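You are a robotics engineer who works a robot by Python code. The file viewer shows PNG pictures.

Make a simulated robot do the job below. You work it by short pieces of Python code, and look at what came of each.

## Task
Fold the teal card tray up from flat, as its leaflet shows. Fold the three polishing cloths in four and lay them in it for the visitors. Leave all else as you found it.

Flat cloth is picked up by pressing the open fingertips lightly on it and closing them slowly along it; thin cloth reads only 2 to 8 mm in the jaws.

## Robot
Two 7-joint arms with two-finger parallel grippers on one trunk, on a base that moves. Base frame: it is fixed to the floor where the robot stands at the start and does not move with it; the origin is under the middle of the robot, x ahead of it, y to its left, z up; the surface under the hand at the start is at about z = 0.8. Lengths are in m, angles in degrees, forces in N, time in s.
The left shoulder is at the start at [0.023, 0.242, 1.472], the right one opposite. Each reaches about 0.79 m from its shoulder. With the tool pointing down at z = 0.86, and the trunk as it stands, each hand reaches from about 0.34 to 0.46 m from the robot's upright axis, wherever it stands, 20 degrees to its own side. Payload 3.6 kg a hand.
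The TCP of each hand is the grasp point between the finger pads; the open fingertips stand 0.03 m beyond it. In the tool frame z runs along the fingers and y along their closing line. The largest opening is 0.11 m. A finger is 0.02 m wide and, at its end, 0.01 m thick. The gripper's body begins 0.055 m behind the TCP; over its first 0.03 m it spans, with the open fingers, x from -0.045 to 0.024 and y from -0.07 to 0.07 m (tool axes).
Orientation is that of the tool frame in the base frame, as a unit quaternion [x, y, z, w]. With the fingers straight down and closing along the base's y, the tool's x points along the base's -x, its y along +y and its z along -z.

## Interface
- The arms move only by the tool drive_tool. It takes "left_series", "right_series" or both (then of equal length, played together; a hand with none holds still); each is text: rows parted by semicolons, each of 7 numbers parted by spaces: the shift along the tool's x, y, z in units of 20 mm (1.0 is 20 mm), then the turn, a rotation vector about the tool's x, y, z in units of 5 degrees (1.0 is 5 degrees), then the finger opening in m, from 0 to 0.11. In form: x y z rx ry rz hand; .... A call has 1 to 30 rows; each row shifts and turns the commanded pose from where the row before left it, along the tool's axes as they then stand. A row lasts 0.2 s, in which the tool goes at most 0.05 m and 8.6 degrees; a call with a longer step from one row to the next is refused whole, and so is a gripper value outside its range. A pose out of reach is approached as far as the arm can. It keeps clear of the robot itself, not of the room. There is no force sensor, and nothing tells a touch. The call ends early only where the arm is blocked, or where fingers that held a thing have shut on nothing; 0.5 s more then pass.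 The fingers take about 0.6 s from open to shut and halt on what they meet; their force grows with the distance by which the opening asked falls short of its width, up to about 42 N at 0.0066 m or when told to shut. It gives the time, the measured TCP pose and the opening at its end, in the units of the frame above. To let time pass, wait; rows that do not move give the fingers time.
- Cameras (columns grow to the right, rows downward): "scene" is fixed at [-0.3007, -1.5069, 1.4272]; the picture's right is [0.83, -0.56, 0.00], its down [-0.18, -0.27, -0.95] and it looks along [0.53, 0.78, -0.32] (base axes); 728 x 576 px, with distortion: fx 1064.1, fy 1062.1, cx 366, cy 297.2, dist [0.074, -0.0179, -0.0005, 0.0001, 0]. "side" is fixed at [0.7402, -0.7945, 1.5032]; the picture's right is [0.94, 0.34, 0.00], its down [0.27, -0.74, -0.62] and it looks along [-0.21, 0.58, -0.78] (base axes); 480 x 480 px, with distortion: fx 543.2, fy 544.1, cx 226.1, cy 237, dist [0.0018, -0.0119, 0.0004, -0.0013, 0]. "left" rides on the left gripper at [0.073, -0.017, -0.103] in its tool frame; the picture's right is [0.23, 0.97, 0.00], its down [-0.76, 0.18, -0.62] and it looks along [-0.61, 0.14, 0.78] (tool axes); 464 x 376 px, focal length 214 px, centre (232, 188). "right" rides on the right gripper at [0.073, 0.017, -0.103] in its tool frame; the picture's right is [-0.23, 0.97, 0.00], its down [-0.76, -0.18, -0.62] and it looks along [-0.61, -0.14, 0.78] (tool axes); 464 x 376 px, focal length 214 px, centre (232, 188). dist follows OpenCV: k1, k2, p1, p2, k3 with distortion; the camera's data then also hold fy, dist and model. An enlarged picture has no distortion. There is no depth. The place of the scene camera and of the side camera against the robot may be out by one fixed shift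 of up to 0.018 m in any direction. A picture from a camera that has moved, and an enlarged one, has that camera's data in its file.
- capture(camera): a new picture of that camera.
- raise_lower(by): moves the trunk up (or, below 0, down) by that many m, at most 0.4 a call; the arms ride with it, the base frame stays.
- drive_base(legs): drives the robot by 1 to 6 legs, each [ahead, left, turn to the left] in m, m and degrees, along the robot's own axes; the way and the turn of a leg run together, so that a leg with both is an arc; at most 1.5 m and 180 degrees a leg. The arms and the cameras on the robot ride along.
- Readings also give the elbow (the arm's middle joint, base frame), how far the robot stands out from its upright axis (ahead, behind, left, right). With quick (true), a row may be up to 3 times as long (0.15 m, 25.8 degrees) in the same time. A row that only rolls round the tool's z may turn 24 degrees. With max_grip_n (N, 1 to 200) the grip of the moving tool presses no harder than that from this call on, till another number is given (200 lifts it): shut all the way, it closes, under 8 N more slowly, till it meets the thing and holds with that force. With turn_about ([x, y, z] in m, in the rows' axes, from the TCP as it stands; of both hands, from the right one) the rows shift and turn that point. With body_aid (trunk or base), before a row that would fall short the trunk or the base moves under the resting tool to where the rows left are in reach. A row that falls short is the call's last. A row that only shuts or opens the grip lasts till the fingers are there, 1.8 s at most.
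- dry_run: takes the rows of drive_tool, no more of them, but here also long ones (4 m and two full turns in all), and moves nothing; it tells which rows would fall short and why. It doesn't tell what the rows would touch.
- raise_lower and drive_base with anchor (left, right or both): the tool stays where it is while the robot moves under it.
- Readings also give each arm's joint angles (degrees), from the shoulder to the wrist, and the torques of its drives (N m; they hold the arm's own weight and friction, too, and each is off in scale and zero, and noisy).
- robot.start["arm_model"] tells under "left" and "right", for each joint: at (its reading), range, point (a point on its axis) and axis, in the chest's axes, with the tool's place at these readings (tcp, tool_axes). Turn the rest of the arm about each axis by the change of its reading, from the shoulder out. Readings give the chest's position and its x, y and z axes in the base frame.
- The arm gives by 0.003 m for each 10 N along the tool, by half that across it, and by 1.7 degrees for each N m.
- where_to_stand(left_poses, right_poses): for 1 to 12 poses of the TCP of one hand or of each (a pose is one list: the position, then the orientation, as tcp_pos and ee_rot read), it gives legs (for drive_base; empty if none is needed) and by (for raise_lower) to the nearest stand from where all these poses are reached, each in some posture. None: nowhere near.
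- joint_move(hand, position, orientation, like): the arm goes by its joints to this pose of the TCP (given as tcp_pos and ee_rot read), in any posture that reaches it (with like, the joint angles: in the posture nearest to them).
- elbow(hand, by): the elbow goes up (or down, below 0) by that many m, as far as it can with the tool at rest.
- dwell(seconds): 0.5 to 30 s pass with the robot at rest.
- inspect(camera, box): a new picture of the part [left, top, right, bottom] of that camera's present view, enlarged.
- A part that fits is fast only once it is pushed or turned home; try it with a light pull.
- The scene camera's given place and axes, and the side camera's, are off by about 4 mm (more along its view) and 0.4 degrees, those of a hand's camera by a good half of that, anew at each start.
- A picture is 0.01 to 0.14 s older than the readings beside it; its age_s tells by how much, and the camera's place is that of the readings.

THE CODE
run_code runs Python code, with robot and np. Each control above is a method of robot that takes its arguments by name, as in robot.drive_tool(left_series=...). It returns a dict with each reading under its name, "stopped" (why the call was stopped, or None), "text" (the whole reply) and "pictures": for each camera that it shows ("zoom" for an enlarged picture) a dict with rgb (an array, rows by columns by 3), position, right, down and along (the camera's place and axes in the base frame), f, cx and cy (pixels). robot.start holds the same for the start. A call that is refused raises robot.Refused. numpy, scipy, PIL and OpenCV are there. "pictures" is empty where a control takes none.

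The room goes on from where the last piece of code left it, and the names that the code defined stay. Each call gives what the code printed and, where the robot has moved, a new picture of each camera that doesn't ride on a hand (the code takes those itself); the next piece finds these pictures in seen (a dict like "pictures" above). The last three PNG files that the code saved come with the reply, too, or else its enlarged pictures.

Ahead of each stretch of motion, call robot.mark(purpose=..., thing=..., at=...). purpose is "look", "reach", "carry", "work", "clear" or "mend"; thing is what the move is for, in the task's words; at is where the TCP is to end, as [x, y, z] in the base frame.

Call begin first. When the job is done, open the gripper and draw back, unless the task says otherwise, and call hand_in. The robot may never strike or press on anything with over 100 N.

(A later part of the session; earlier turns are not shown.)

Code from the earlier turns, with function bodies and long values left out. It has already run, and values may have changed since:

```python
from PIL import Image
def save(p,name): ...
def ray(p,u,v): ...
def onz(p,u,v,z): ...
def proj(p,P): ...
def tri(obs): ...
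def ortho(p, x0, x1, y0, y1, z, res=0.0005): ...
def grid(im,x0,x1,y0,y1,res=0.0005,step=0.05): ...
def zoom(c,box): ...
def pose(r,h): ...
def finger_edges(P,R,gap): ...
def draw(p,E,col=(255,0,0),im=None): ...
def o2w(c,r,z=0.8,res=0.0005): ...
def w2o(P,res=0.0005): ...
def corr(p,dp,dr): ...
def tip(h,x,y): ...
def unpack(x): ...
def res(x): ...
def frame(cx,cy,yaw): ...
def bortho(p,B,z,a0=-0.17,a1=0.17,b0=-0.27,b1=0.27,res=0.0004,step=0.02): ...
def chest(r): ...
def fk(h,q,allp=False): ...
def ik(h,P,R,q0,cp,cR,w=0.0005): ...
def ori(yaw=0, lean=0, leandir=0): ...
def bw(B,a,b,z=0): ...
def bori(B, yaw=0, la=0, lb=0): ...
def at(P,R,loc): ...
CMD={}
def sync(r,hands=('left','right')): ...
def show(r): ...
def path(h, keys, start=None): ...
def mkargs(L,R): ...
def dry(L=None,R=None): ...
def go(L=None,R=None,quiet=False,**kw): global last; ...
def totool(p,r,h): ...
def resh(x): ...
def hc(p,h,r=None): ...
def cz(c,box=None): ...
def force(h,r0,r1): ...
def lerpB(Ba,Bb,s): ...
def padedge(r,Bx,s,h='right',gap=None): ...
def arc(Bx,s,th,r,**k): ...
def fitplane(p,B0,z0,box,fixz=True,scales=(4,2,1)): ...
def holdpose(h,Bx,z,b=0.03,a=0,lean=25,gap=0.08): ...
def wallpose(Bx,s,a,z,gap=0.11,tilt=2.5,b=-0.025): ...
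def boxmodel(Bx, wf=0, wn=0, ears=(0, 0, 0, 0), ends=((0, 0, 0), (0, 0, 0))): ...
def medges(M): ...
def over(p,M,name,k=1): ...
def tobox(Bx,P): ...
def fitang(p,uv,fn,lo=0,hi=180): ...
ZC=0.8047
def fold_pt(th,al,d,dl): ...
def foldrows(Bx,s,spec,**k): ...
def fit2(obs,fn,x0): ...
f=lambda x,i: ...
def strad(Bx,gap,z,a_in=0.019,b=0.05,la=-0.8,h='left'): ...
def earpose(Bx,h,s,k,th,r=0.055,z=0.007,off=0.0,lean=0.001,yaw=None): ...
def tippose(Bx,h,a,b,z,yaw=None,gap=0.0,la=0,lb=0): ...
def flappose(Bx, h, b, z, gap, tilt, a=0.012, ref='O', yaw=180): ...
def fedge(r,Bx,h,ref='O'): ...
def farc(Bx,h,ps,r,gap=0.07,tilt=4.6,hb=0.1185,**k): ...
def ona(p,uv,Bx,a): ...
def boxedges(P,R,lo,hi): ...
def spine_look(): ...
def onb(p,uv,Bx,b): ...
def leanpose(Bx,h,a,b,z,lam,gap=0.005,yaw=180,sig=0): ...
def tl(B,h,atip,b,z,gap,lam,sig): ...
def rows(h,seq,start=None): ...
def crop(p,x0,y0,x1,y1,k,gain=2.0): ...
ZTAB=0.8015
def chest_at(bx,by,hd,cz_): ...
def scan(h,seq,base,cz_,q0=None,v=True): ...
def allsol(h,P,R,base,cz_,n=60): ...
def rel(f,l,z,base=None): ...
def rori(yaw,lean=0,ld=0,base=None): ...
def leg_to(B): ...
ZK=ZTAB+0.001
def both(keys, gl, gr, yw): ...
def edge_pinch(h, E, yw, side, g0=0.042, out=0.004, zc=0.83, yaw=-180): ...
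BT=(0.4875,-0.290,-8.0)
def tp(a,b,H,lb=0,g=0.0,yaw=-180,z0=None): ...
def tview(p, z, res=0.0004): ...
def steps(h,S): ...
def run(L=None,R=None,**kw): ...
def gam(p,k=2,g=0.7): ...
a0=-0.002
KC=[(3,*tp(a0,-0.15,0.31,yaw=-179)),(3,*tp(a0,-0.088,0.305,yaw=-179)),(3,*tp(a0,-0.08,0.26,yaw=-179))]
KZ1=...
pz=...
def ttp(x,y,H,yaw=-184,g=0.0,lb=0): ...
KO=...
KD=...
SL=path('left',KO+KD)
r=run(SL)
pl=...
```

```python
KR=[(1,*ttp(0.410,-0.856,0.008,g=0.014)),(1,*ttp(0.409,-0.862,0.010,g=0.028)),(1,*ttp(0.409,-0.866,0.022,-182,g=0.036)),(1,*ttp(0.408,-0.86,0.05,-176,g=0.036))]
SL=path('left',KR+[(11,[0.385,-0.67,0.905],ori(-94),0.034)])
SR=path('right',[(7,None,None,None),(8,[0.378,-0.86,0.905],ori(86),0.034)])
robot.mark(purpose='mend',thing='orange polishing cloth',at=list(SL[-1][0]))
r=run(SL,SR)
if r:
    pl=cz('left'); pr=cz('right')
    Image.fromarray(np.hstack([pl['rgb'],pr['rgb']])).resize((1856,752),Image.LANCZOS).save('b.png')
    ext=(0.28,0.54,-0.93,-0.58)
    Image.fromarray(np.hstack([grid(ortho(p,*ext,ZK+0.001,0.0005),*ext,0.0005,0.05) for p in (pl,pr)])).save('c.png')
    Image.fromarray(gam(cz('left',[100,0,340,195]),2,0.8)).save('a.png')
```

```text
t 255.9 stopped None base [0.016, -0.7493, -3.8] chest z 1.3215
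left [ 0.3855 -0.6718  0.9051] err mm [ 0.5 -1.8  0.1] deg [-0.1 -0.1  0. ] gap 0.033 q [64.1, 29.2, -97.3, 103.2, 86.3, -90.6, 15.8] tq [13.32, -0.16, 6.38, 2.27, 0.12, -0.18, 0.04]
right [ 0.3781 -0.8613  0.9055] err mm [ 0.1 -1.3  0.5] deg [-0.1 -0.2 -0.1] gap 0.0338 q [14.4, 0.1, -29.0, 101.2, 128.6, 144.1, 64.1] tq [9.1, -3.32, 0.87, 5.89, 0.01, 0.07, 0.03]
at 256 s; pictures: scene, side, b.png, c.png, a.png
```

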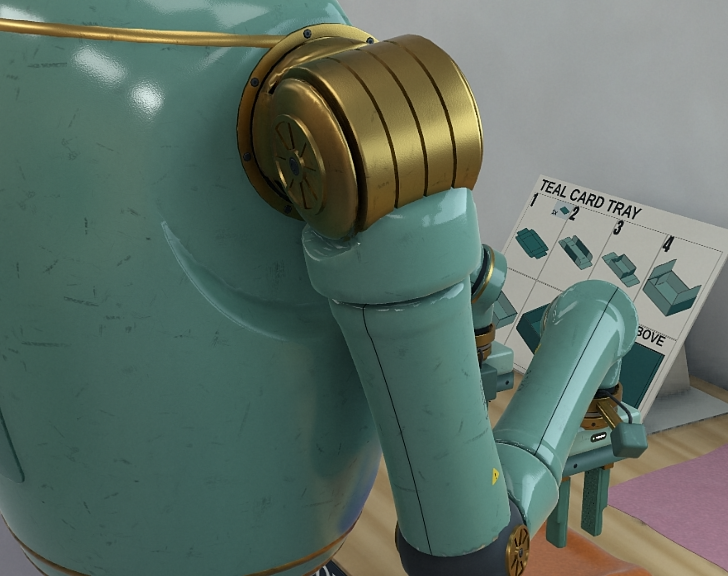

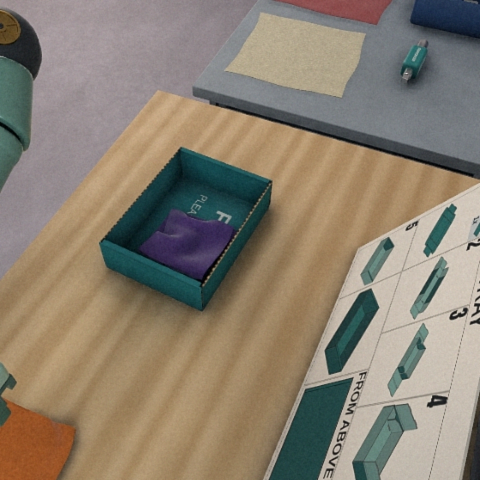

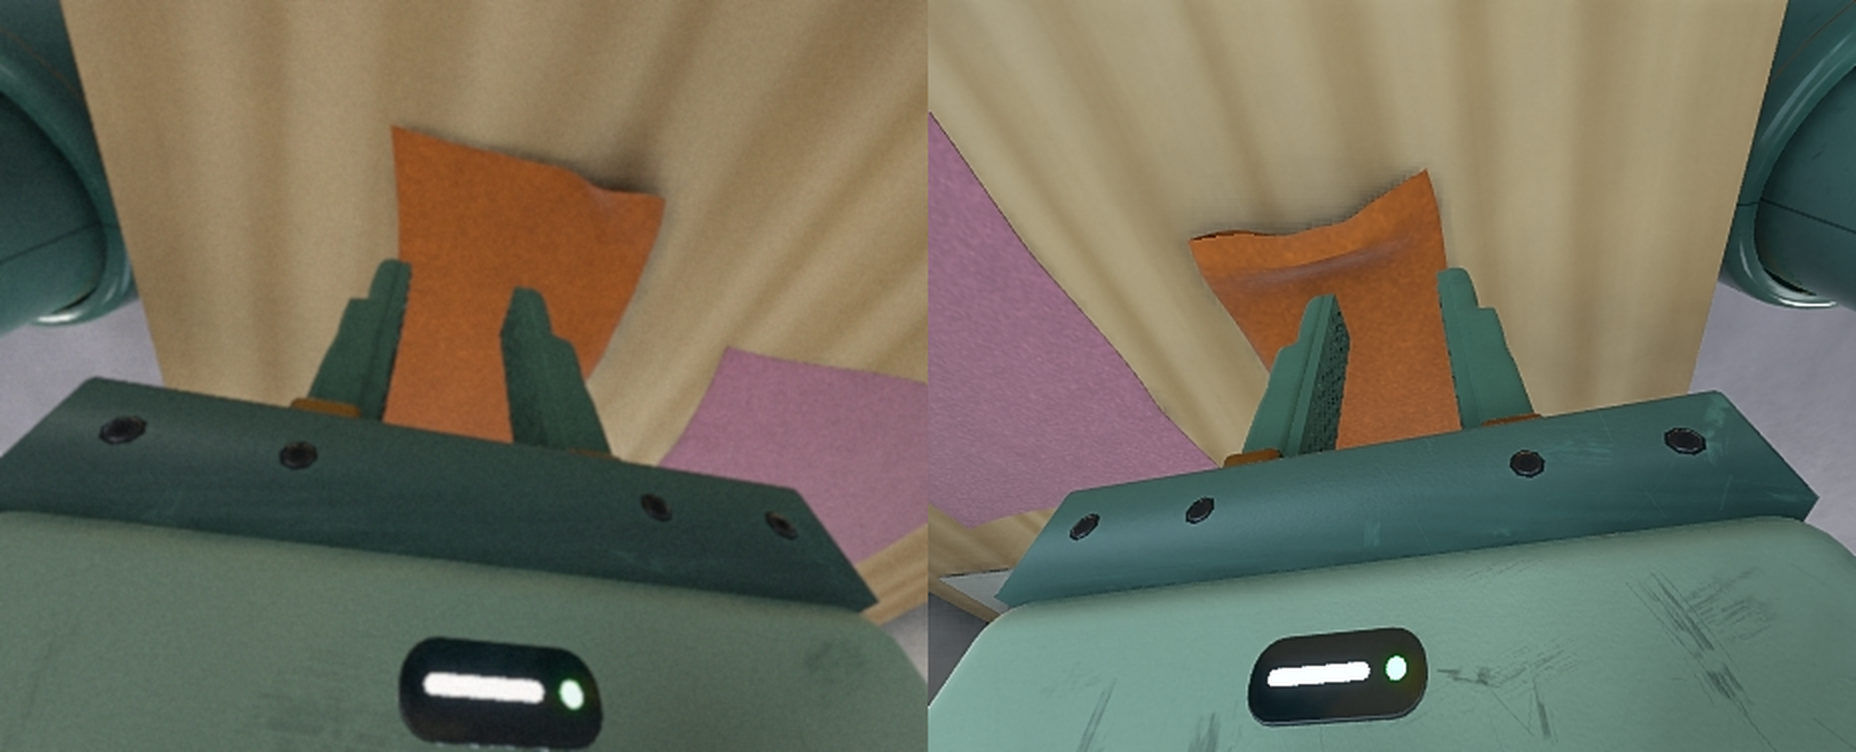

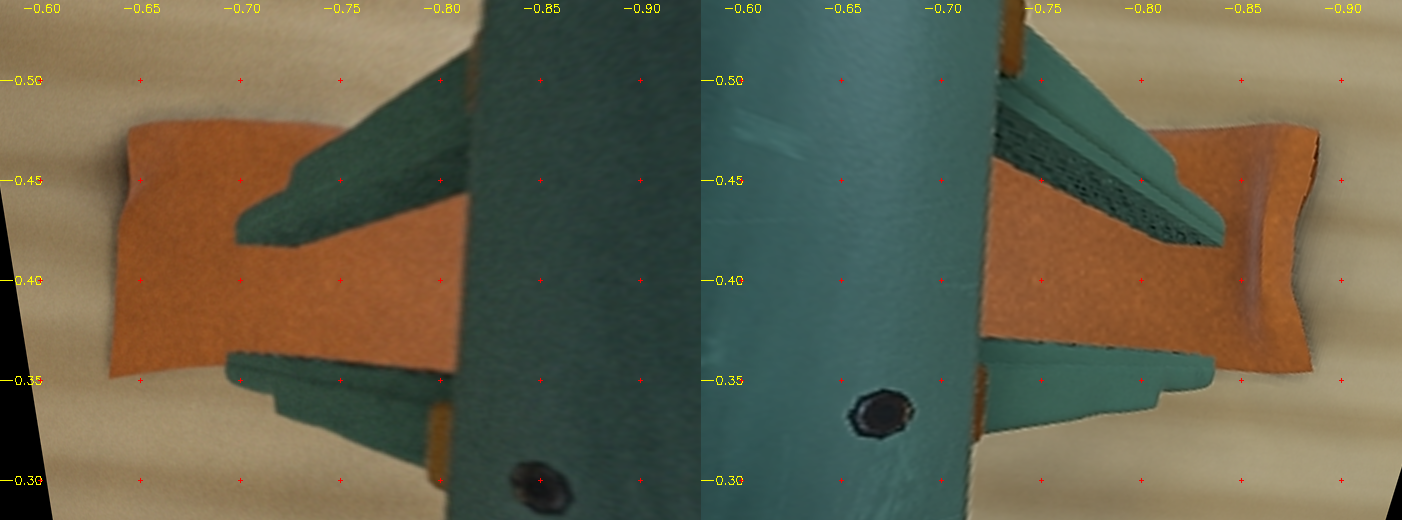

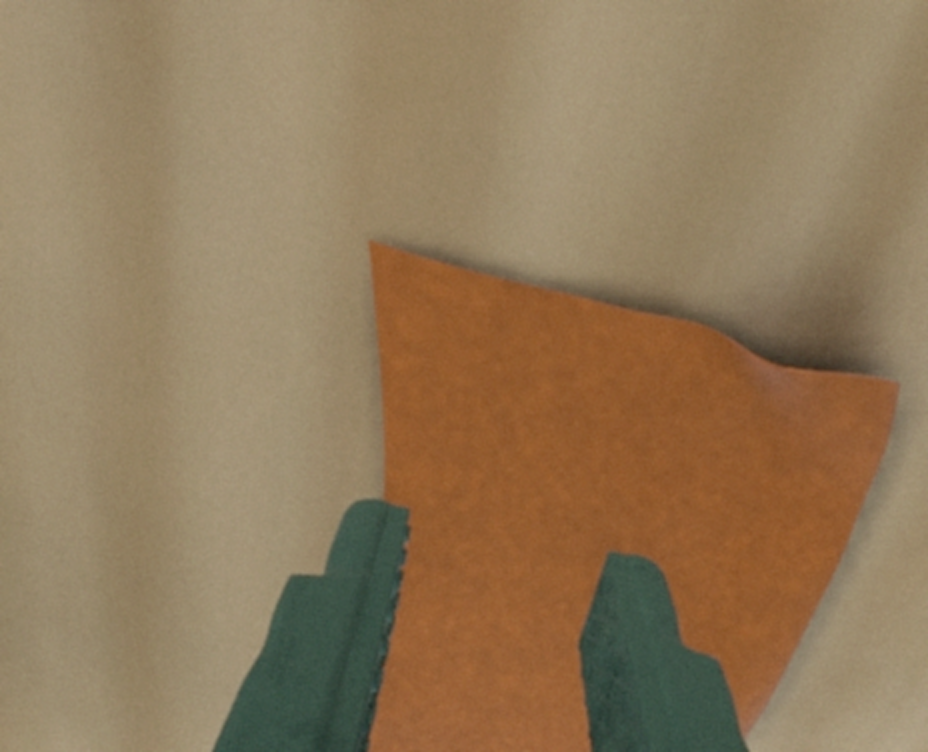

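```python
YW=0.0
gl=np.array([0.386,-0.668,0.8315]); gr=np.array([0.386,-0.838,0.8312])
Rl=ori(-90+YW); Rr=ori(90+YW)
SL=path('left',[(2,gl+[0,0,0.012],Rl,0.03),(2,gl,Rl,0.03)]); SR=path('right',[(2,gr+[0,0,0.012],Rr,0.03),(2,gr,Rr,0.03)])
KU=[(2,0.015,0.025,0,0),(2,0.036,0.065,0,0),(2,0.046,0.11,0,0),(2,0.034,0.155,0,0)]
sv=dict(CMD); CMD['left']=SL[-1]; CMD['right']=SR[-1]; UL,UR=both(KU,gl,gr,YW); CMD.update(sv)
t=robot.dry_run(**mkargs(SL+UL,SR+UR))['text']; print(t)
if 'every row' in t:
    r=run(SL,SR)
    gs=[0.024,0.018,0.012,0.005,0.0,0.0]
    r=go([(gl,Rl,g) for g in gs],[(gr,Rr,g) for g in gs])
    pl=cz('left'); pr=cz('right')
    Image.fromarray(np.hstack([pl['rgb'],pr['rgb']])).resize((1856,752),Image.LANCZOS).save('b.png')
    Image.fromarray(np.hstack([grid(ortho(p,*ext,ZK+0.001,0.0005),*ext,0.0005,0.05) for p in (pl,pr)])).save('c.png')
```

```text
every row is in reach
t 257.7 stopped None base [0.0159, -0.7492, -3.8] chest z 1.3212
left [ 0.386  -0.6688  0.8334] err mm [ 0.  -0.8  1.9] deg [ 0.  -0.2  0.1] gap 0.03 q [56.4, 25.7, -97.9, 91.3, 77.6, -81.9, 11.8] tq [10.8, 0.62, 5.35, 2.63, 0.04, -0.03, 0.12]
right [ 0.3858 -0.8385  0.8329] err mm [-0.2 -0.5  1.7] deg [ 0.2 -0.   0.2] gap 0.03 q [12.9, -5.5, -26.7, 85.1, 139.4, 118.8, 73.3] tq [7.51, -4.21, -0.1, 5.3, -0.12, 0.08, 0.08]
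t 260.0 stopped stopped in row 4 (left hand): the held thing left the tool; the commanded pose is now the measured one base [0.0159, -0.7492, -3.8] chest z 1.3212
left [ 0.386  -0.6697  0.8338] err mm [ 0.  -1.7  2.3] deg [-0.1 -0.1 -0.2] gap 0.005 q [56.4, 25.7, -97.8, 91.4, 77.7, -82.0, 11.7] tq [12.0, -0.07, 5.79, 2.37, 0.02, -0.16, 0.1]
right [ 0.3857 -0.8376  0.8333] err mm [-0.3  0.4  2.1] deg [ 0.4  0.1 -0.2] gap 0.0049 q [12.8, -5.7, -26.5, 85.3, 139.4, 118.9, 73.4] tq [8.92, -4.21, 0.09, 5.6, -0.1, -0.03, 0.08]
t: 260.0
left_tcp_pos: [0.386, -0.6697, 0.8338]
left_ee_rot: [0.708, 0.706, 0.0, 0.001]
left_finger_gap: 0.005
left_joint angles: [56.4, 25.7, -97.8, 91.4, 77.7, -82.0, 11.7]
left_joint torques: [12.0, -0.07, 5.79, 2.37, 0.02, -0.16, 0.1]
left_elbow: [0.309, -0.4159, 1.1419]
right_tcp_pos: [0.3857, -0.8376, 0.8333]
right_ee_rot: [-0.706, 0.708, 0.003, 0.002]
right_finger_gap: 0.0049
right_joint angles: [12.8, -5.7, -26.5, 85.3, 139.4, 118.9, 73.4]
right_joint torques: [8.92, -4.21, 0.09, 5.6, -0.1, -0.03, 0.08]
right_elbow: [0.12, -0.9539, 1.0198]
left joints allow a turn about the tool's z of: [180.0, -160.0]
right joints allow a turn about the tool's z of: [0.0, -260.0]
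trunk travel left (down, up): [-0.435, 0.328]
robot x, y, heading: [0.0159, -0.7492, -3.8]
stands out: [0.43, 0.3, 0.42, 0.3]
chest position: [0.0352, -0.7509, 1.3212]
chest axes: [[0.9966, -0.0613, -0.0542], [0.0614, 0.9981, 0.0], [0.0541, -0.0033, 0.9985]]
stopped in row 4 (left hand): the held thing left the tool; the commanded pose is now the measured one
at 260 s; pictures: scene, side, b.png, c.png
```

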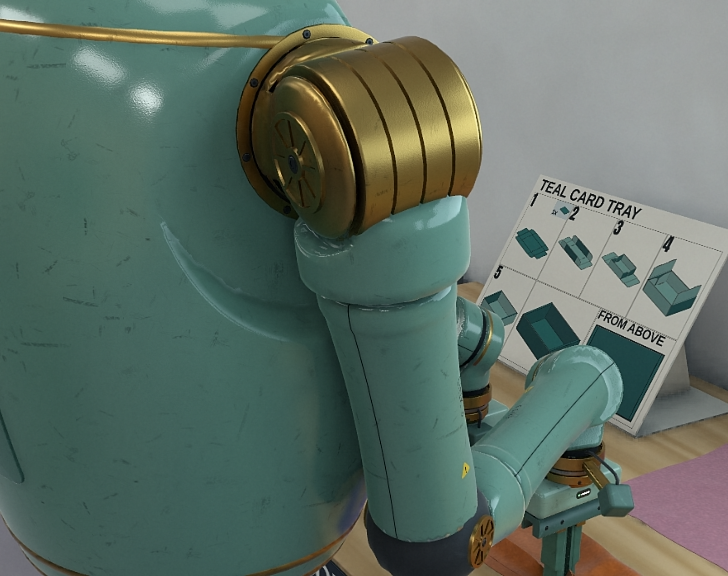

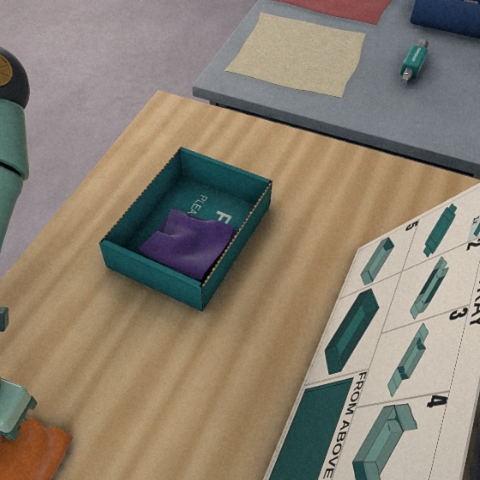

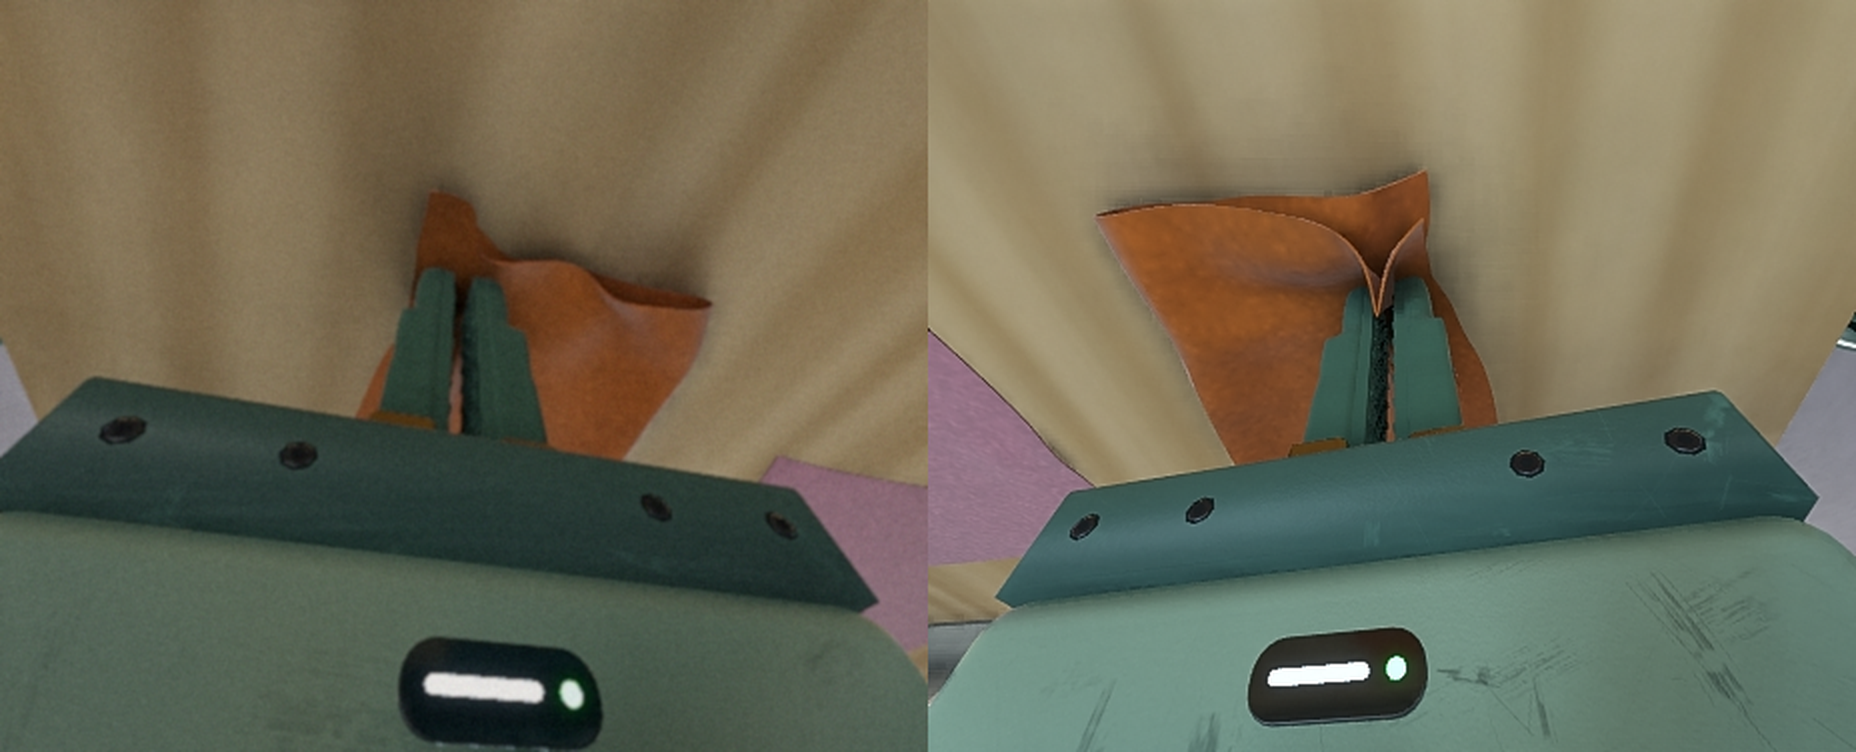

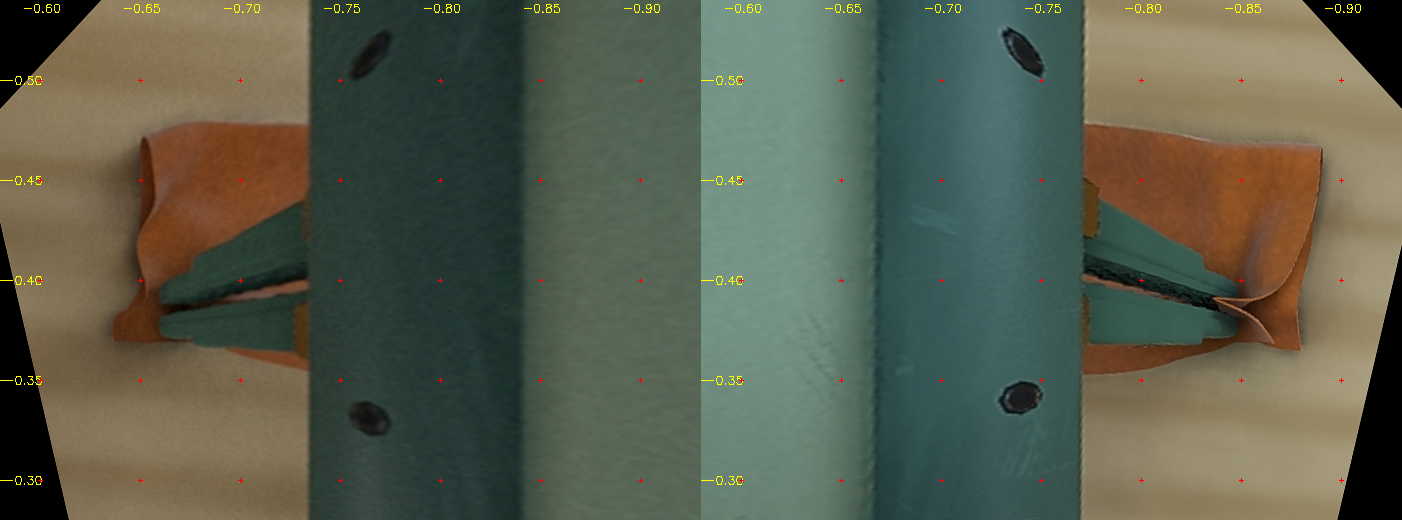

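```python
CMD['left']=(*pose(r,'left'),0.005); CMD['right']=(*pose(r,'right'),0.005)
Image.fromarray(gam(cz('left',[190,85,320,190]),2,0.65)).save('a.png')
Image.fromarray(gam(cz('side',[0,390,90,480]),2,0.8)).save('b.png')
Image.fromarray(gam(cz('left',[200,130,270,220]),2,0.6)).save('c.png')
```

```text
at 260 s; pictures: a.png, b.png, c.png
```

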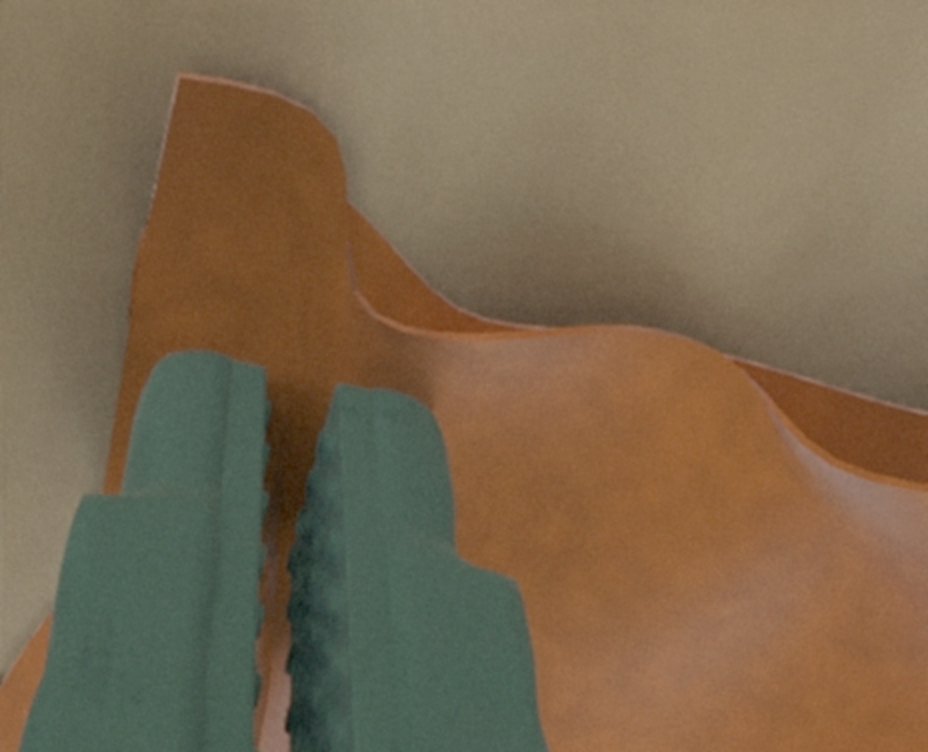

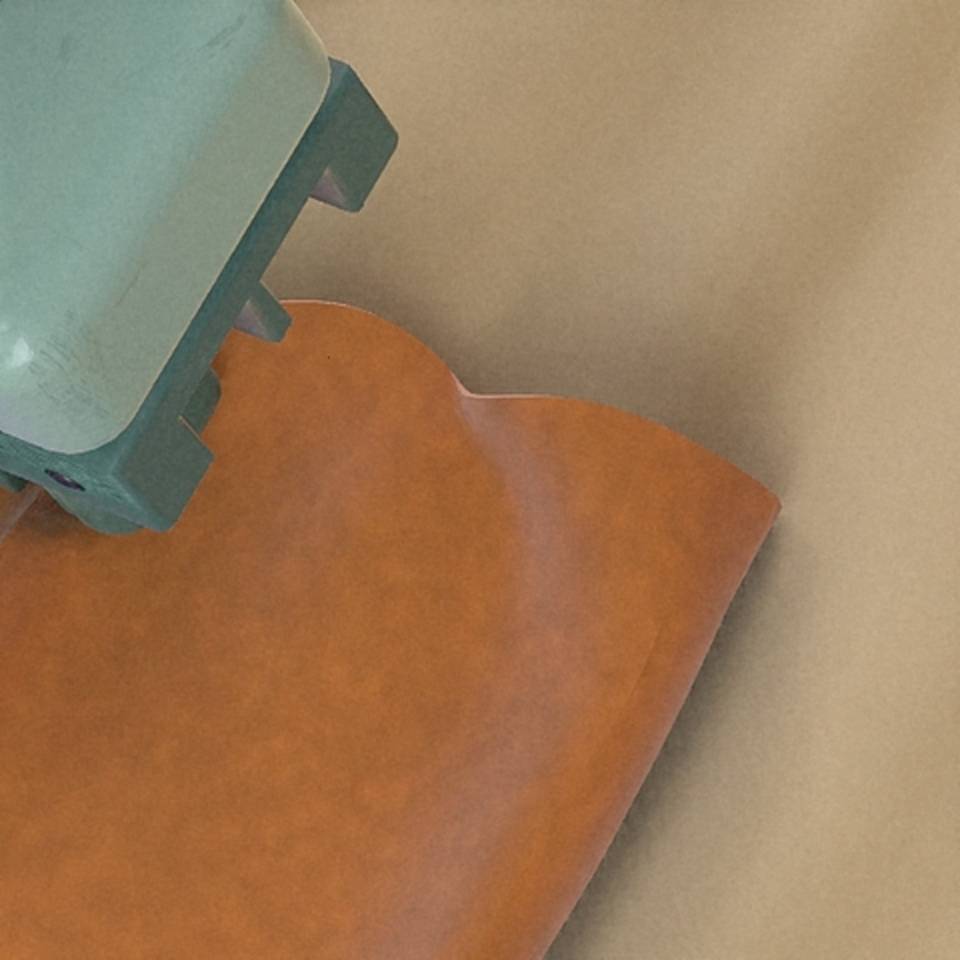

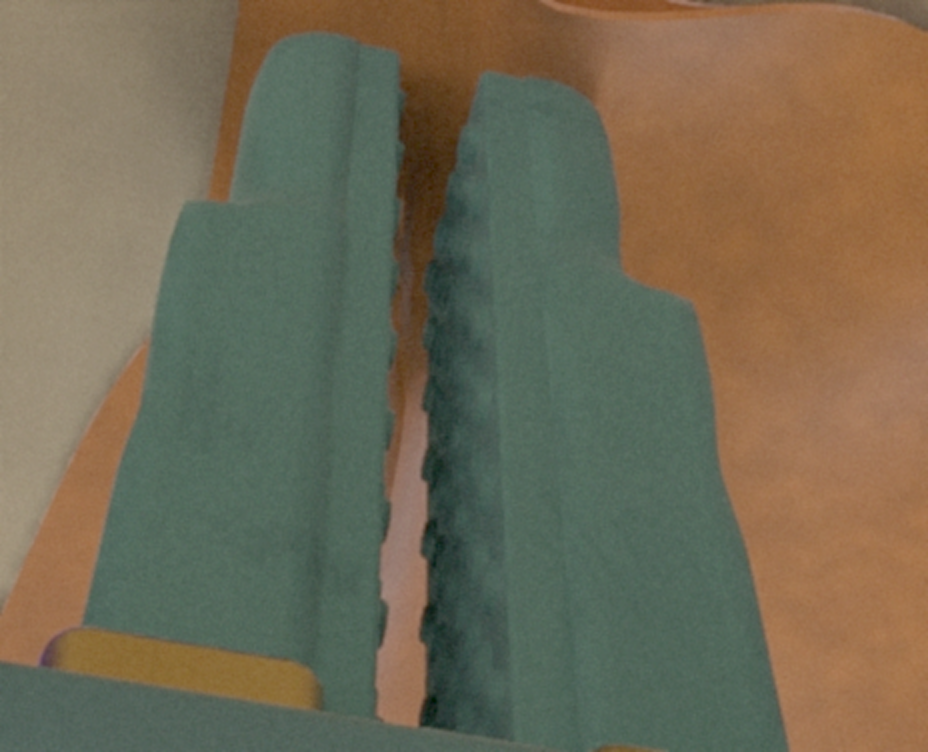

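```python
gl=np.array([0.405,-0.672,0.8315]); Pr_,Rr_,_=CMD['right']; Pl_=CMD['left'][0]
SL=path('left',[(1,Pl_+[0,0,0.008],Rl,0.012),(2,gl+[-0.006,0,0.018],Rl,0.046),(1,gl+[0,0,0.012],Rl,0.046),(2,gl,Rl,0.046)])
SR=[(Pr_,Rr_,0.0)]*len(SL)
robot.mark(purpose='mend',thing='orange polishing cloth',at=list(gl))
r=run(SL,SR)
if r and not r['stopped']:
    Image.fromarray(gam(cz('left',[160,60,340,205]),2,0.65)).save('a.png')
    r=go([(gl,Rl,g) for g in (0.039,0.032,0.025,0.018,0.011,0.004,0,0)],None)
    Image.fromarray(gam(cz('left',[160,60,340,205]),2,0.65)).save('b.png')
    Image.fromarray(gam(cz('right',[120,60,300,205]),2,0.65)).save('c.png')
```

```text
t 261.4 stopped None base [0.0159, -0.7492, -3.8] chest z 1.3213
left [ 0.4054 -0.6722  0.8336] err mm [ 0.4 -0.2  2.1] deg [ 0.  -0.2 -0.2] gap 0.0461 q [57.0, 24.1, -96.6, 86.9, 79.4, -81.4, 8.1] tq [11.3, 0.13, 4.87, 2.41, -0.03, 0.0, 0.1]
right [ 0.3858 -0.8376  0.8335] err mm [0.1 0.  0.2] deg [-0.2  0.   0. ] gap 0.0019 q [12.9, -5.7, -26.5, 85.2, 139.4, 118.8, 73.4] tq [8.25, -5.19, 0.34, 5.86, -0.02, 0.0, 0.15]
t 264.5 stopped None base [0.016, -0.7492, -3.8] chest z 1.3213
left [ 0.4073 -0.6725  0.8383] err mm [ 2.3 -0.5  6.8] deg [-0.1 -0.6  0.2] gap 0.0024 q [57.4, 24.3, -96.5, 87.6, 79.3, -81.8, 8.7] tq [6.19, 0.31, 1.79, 1.09, 0.62, 0.42, 0.04]
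right [ 0.3855 -0.8374  0.8334] err mm [-0.2  0.2  0.1] deg [-0.1 -0.1 -0. ] gap 0.0019 q [12.8, -5.7, -26.4, 85.2, 139.4, 118.7, 73.4] tq [8.28, -4.35, -0.09, 6.04, -0.09, 0.1, 0.06]
at 265 s; pictures: scene, side, a.png, b.png, c.png
```

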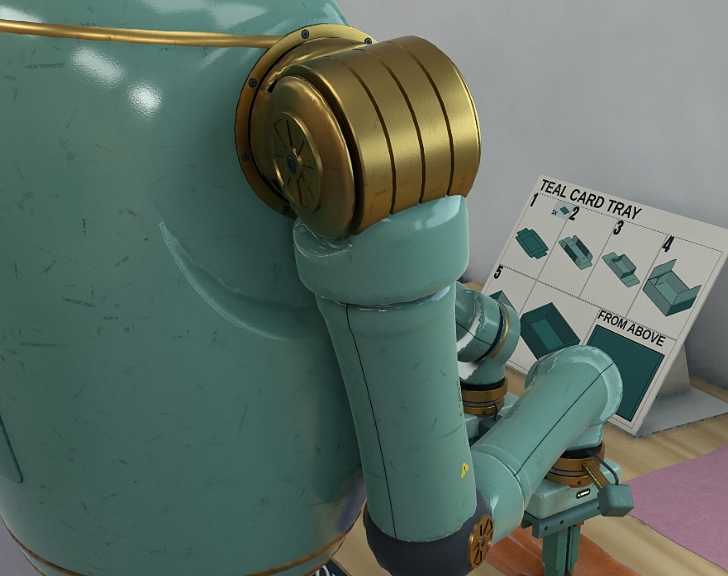

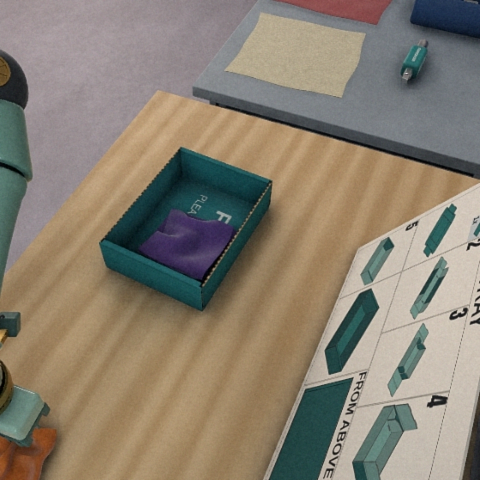

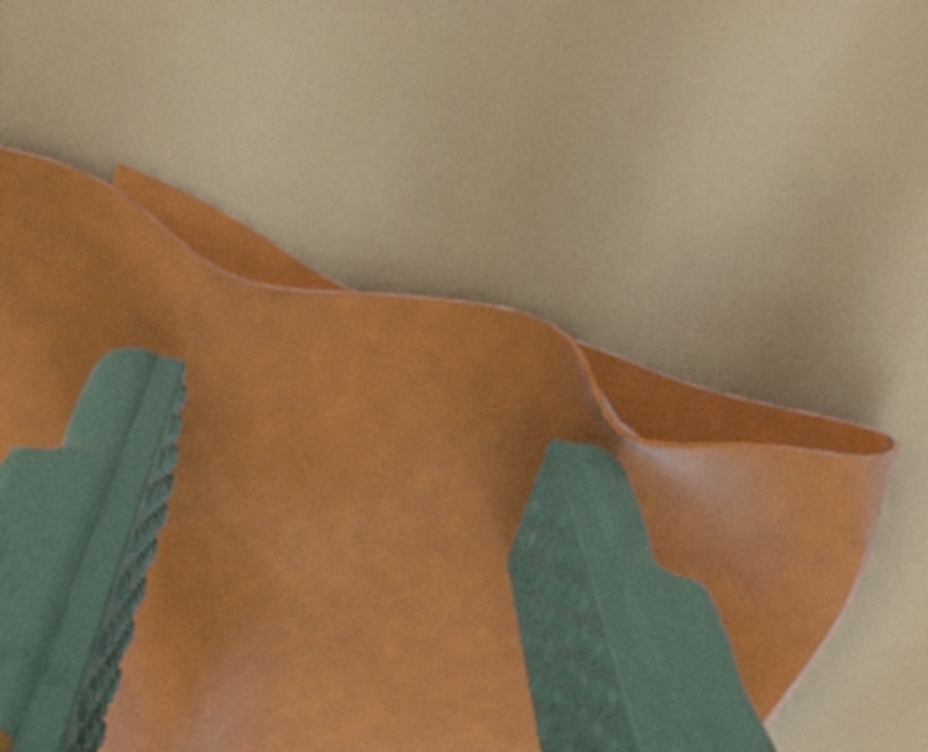

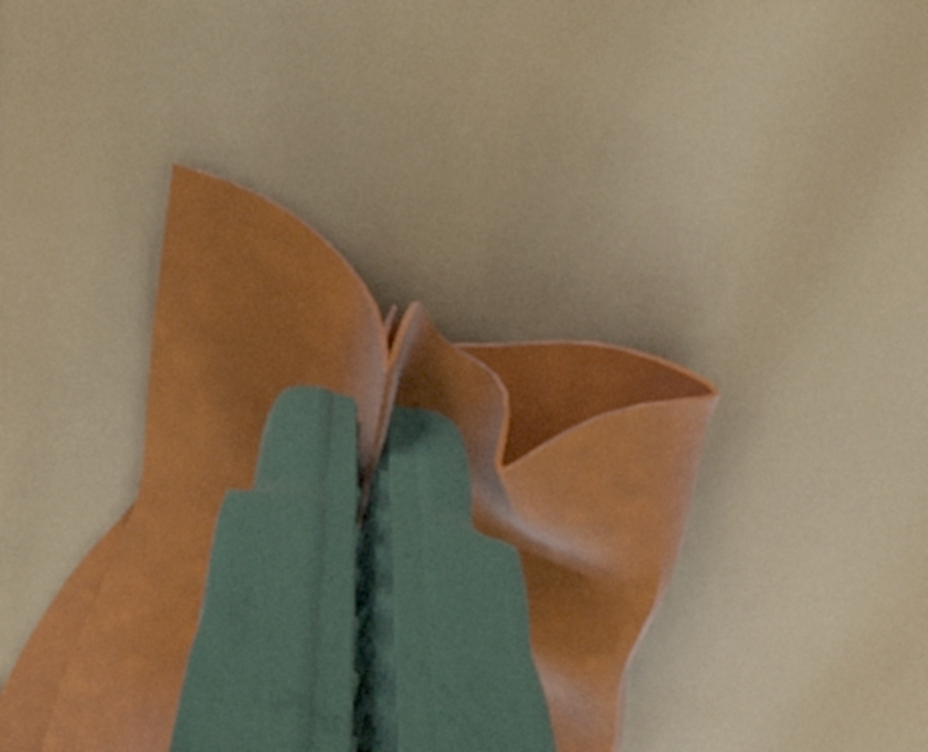

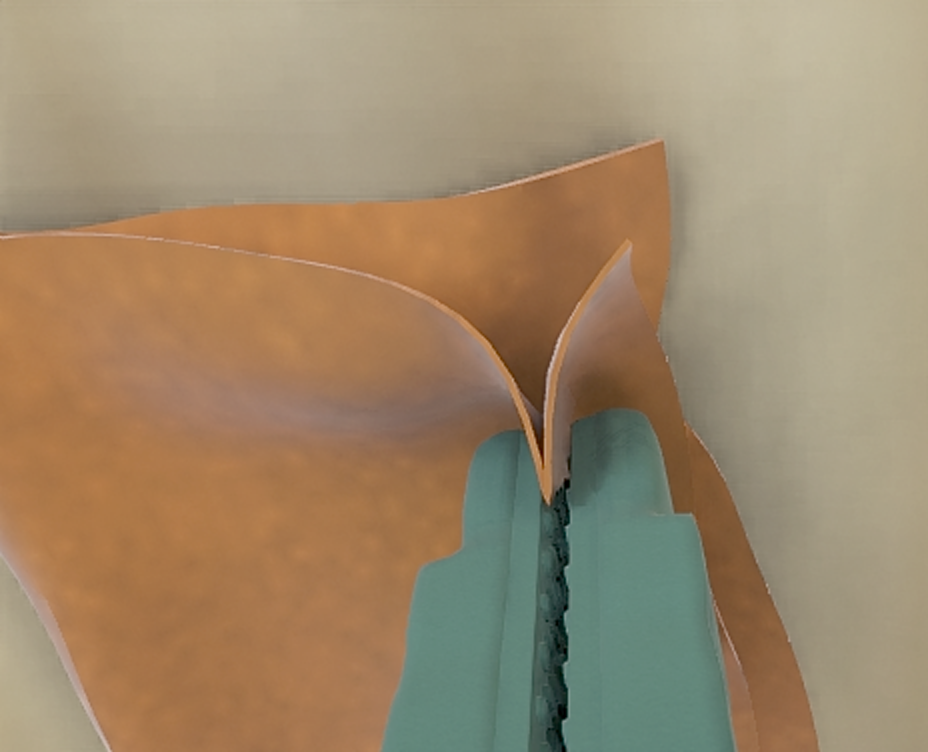

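```python
gr=np.array([0.3857,-0.8376,0.833])
def two(kl,kr):
    out=[]
    for h,y0,ks in (('left',-90,kl),('right',90,kr)):
        out.append(path(h,[(n,at(np.array([x,y,ZTAB+H]),ori(y0+yw),[0,0,0.03]),ori(y0+yw),g) for n,x,y,H,yw,g in ks]))
    return out
SL,SR=two([(2,0.412,-0.672,0.024,0,0),(3,0.425,-0.672,0.055,0,0)],[(2,0.40,-0.8376,0.025,0,0),(3,0.425,-0.8376,0.07,0,0)])
r=run(SL,SR)
if r:
    pl=cz('left'); pr=cz('right')
    Image.fromarray(np.hstack([gam(pl,2,0.75),gam(pr,2,0.75)])).save('b.png')
    Image.fromarray(gam(cz('side',[0,380,100,480]),2,0.8)).save('a.png')
    Image.fromarray(gam(cz('left',[140,30,340,192]),2,0.65)).save('c.png')
```

```text
t 266.2 stopped None base [0.0159, -0.7492, -3.8] chest z 1.3216
left [ 0.4253 -0.6719  0.8867] err mm [0.3 0.1 0.2] deg [-0.1 -0.1  0.2] gap 0.0024 q [62.8, 26.1, -94.8, 91.8, 86.8, -87.6, 10.3] tq [13.78, -0.42, 6.72, 2.31, -0.01, -0.06, 0.08]
right [ 0.4252 -0.8385  0.9019] err mm [ 0.2 -0.9  0.4] deg [ 0.1 -0.2 -0.2] gap 0.0019 q [23.0, -3.2, -30.1, 87.9, 137.1, 135.1, 67.8] tq [10.69, -4.52, 0.86, 6.28, -0.17, -0.03, 0.09]
at 266 s; pictures: scene, side, b.png, a.png, c.png
```

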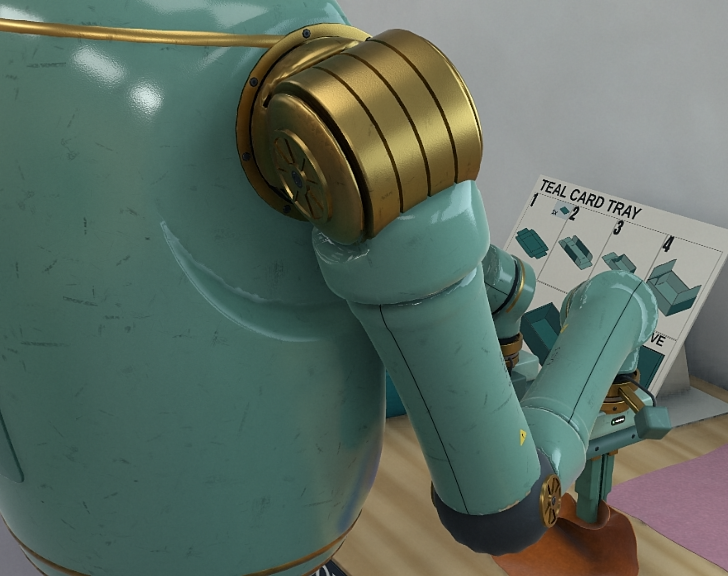

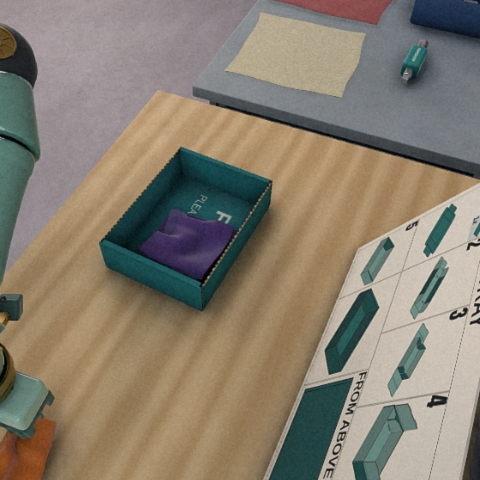

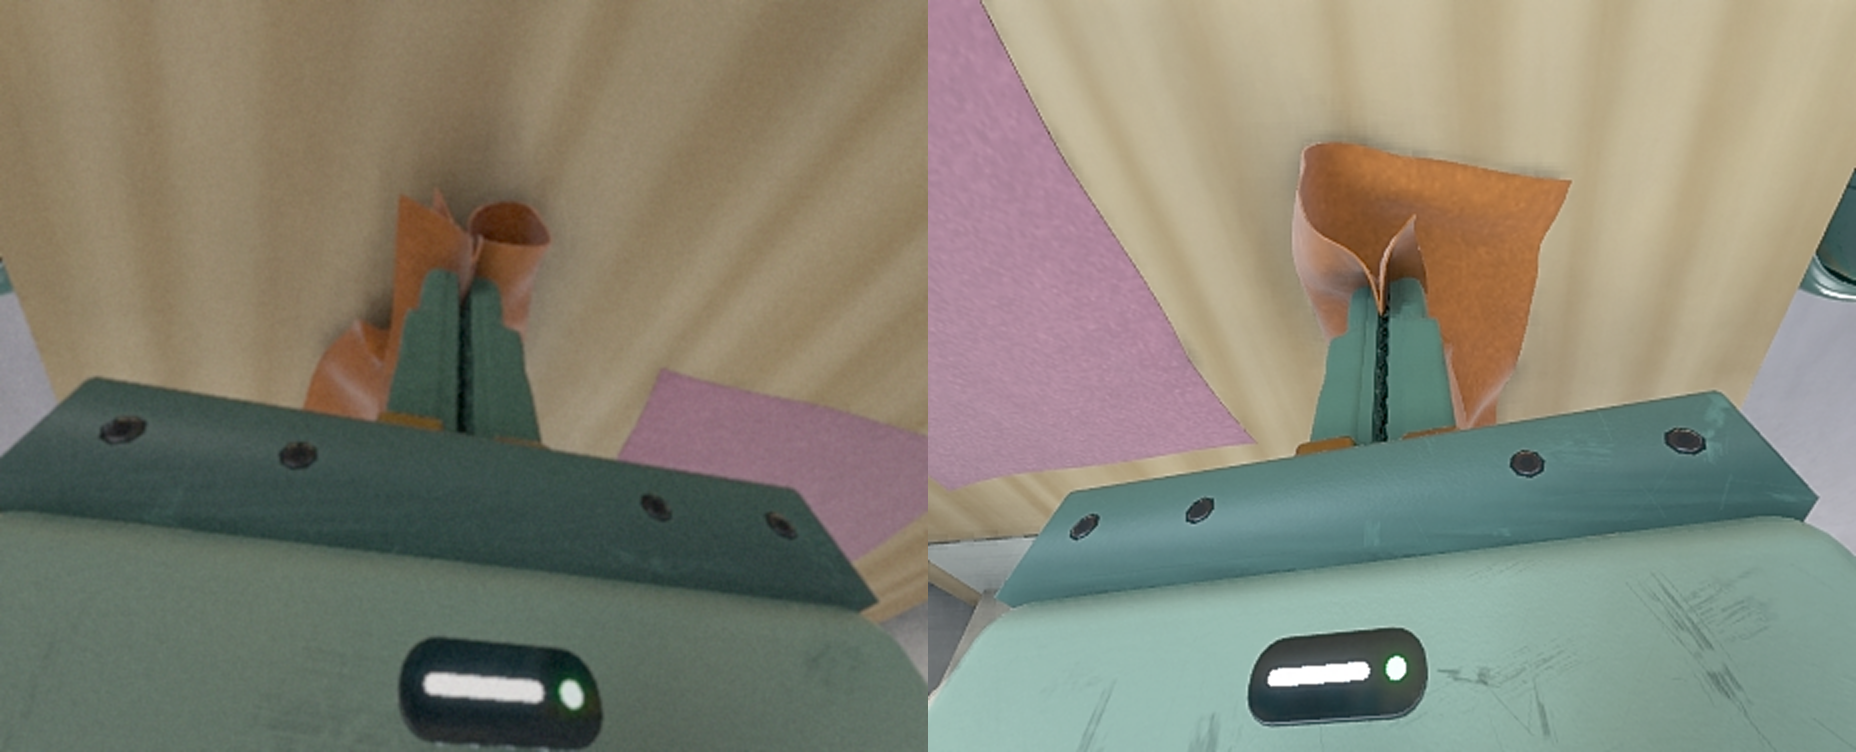

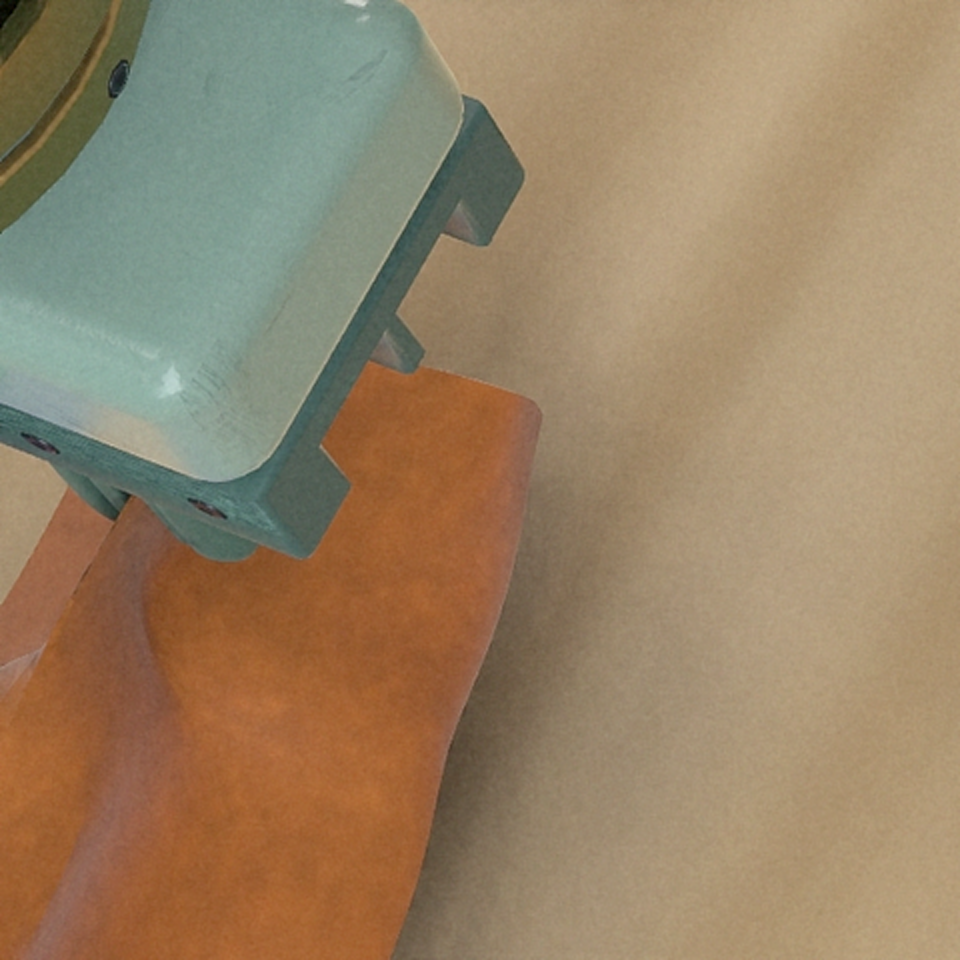

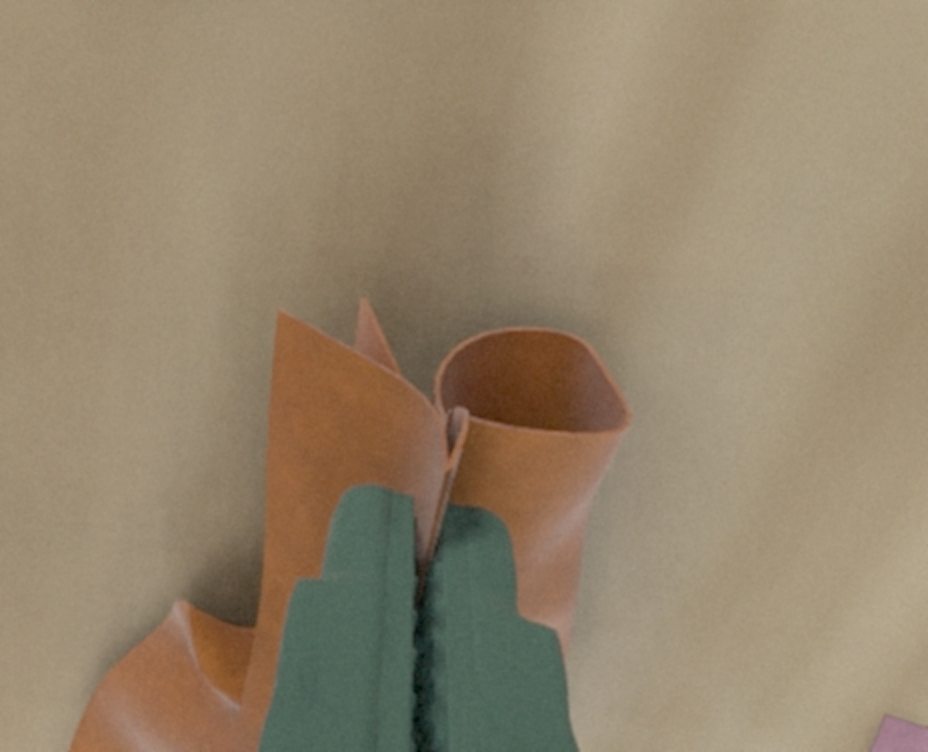

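```python
SL,SR=two([(2,0.428,-0.672,0.028,0,0),(2,0.418,-0.671,0.010,0,0),(2,0.400,-0.670,0.004,0,0),(1,0.398,-0.670,0.001,0,0)],[(2,0.422,-0.8376,0.038,0,0),(2,0.406,-0.838,0.012,0,0),(2,0.393,-0.8385,0.003,0,0),(1,0.392,-0.8385,0.0005,0,0)])
robot.mark(purpose='mend',thing='orange polishing cloth',at=list(SL[-1][0]))
r=run(SL,SR)
if r:
    pl=cz('left'); pr=cz('right')
    Image.fromarray(np.hstack([gam(pl,2,0.75),gam(pr,2,0.75)])).save('b.png')
    Image.fromarray(gam(cz('left',[140,30,340,192]),2,0.65)).save('c.png')
    Image.fromarray(np.hstack([grid(ortho(p,*ext,ZK+0.001,0.0005),*ext,0.0005,0.05) for p in (pl,pr)])).save('a.png')
```

```text
t 268.0 stopped None base [0.016, -0.7492, -3.8] chest z 1.3217
left [ 0.3997 -0.6704  0.8378] err mm [ 1.7 -0.4  5.3] deg [-0.2 -0.5  0.2] gap 0.0024 q [56.7, 25.2, -96.4, 89.4, 78.5, -82.2, 9.9] tq [5.79, 0.83, 1.71, 1.58, 0.56, 0.23, 0.06]
right [ 0.392  -0.8392  0.8329] err mm [ 0.  -0.7  0.9] deg [ 0.1 -0.4 -0.2] gap 0.0019 q [14.0, -5.1, -27.1, 84.0, 140.8, 117.7, 74.6] tq [6.75, -3.92, -0.28, 5.25, -0.09, 0.28, 0.12]
at 268 s; pictures: scene, side, b.png, c.png, a.png
```

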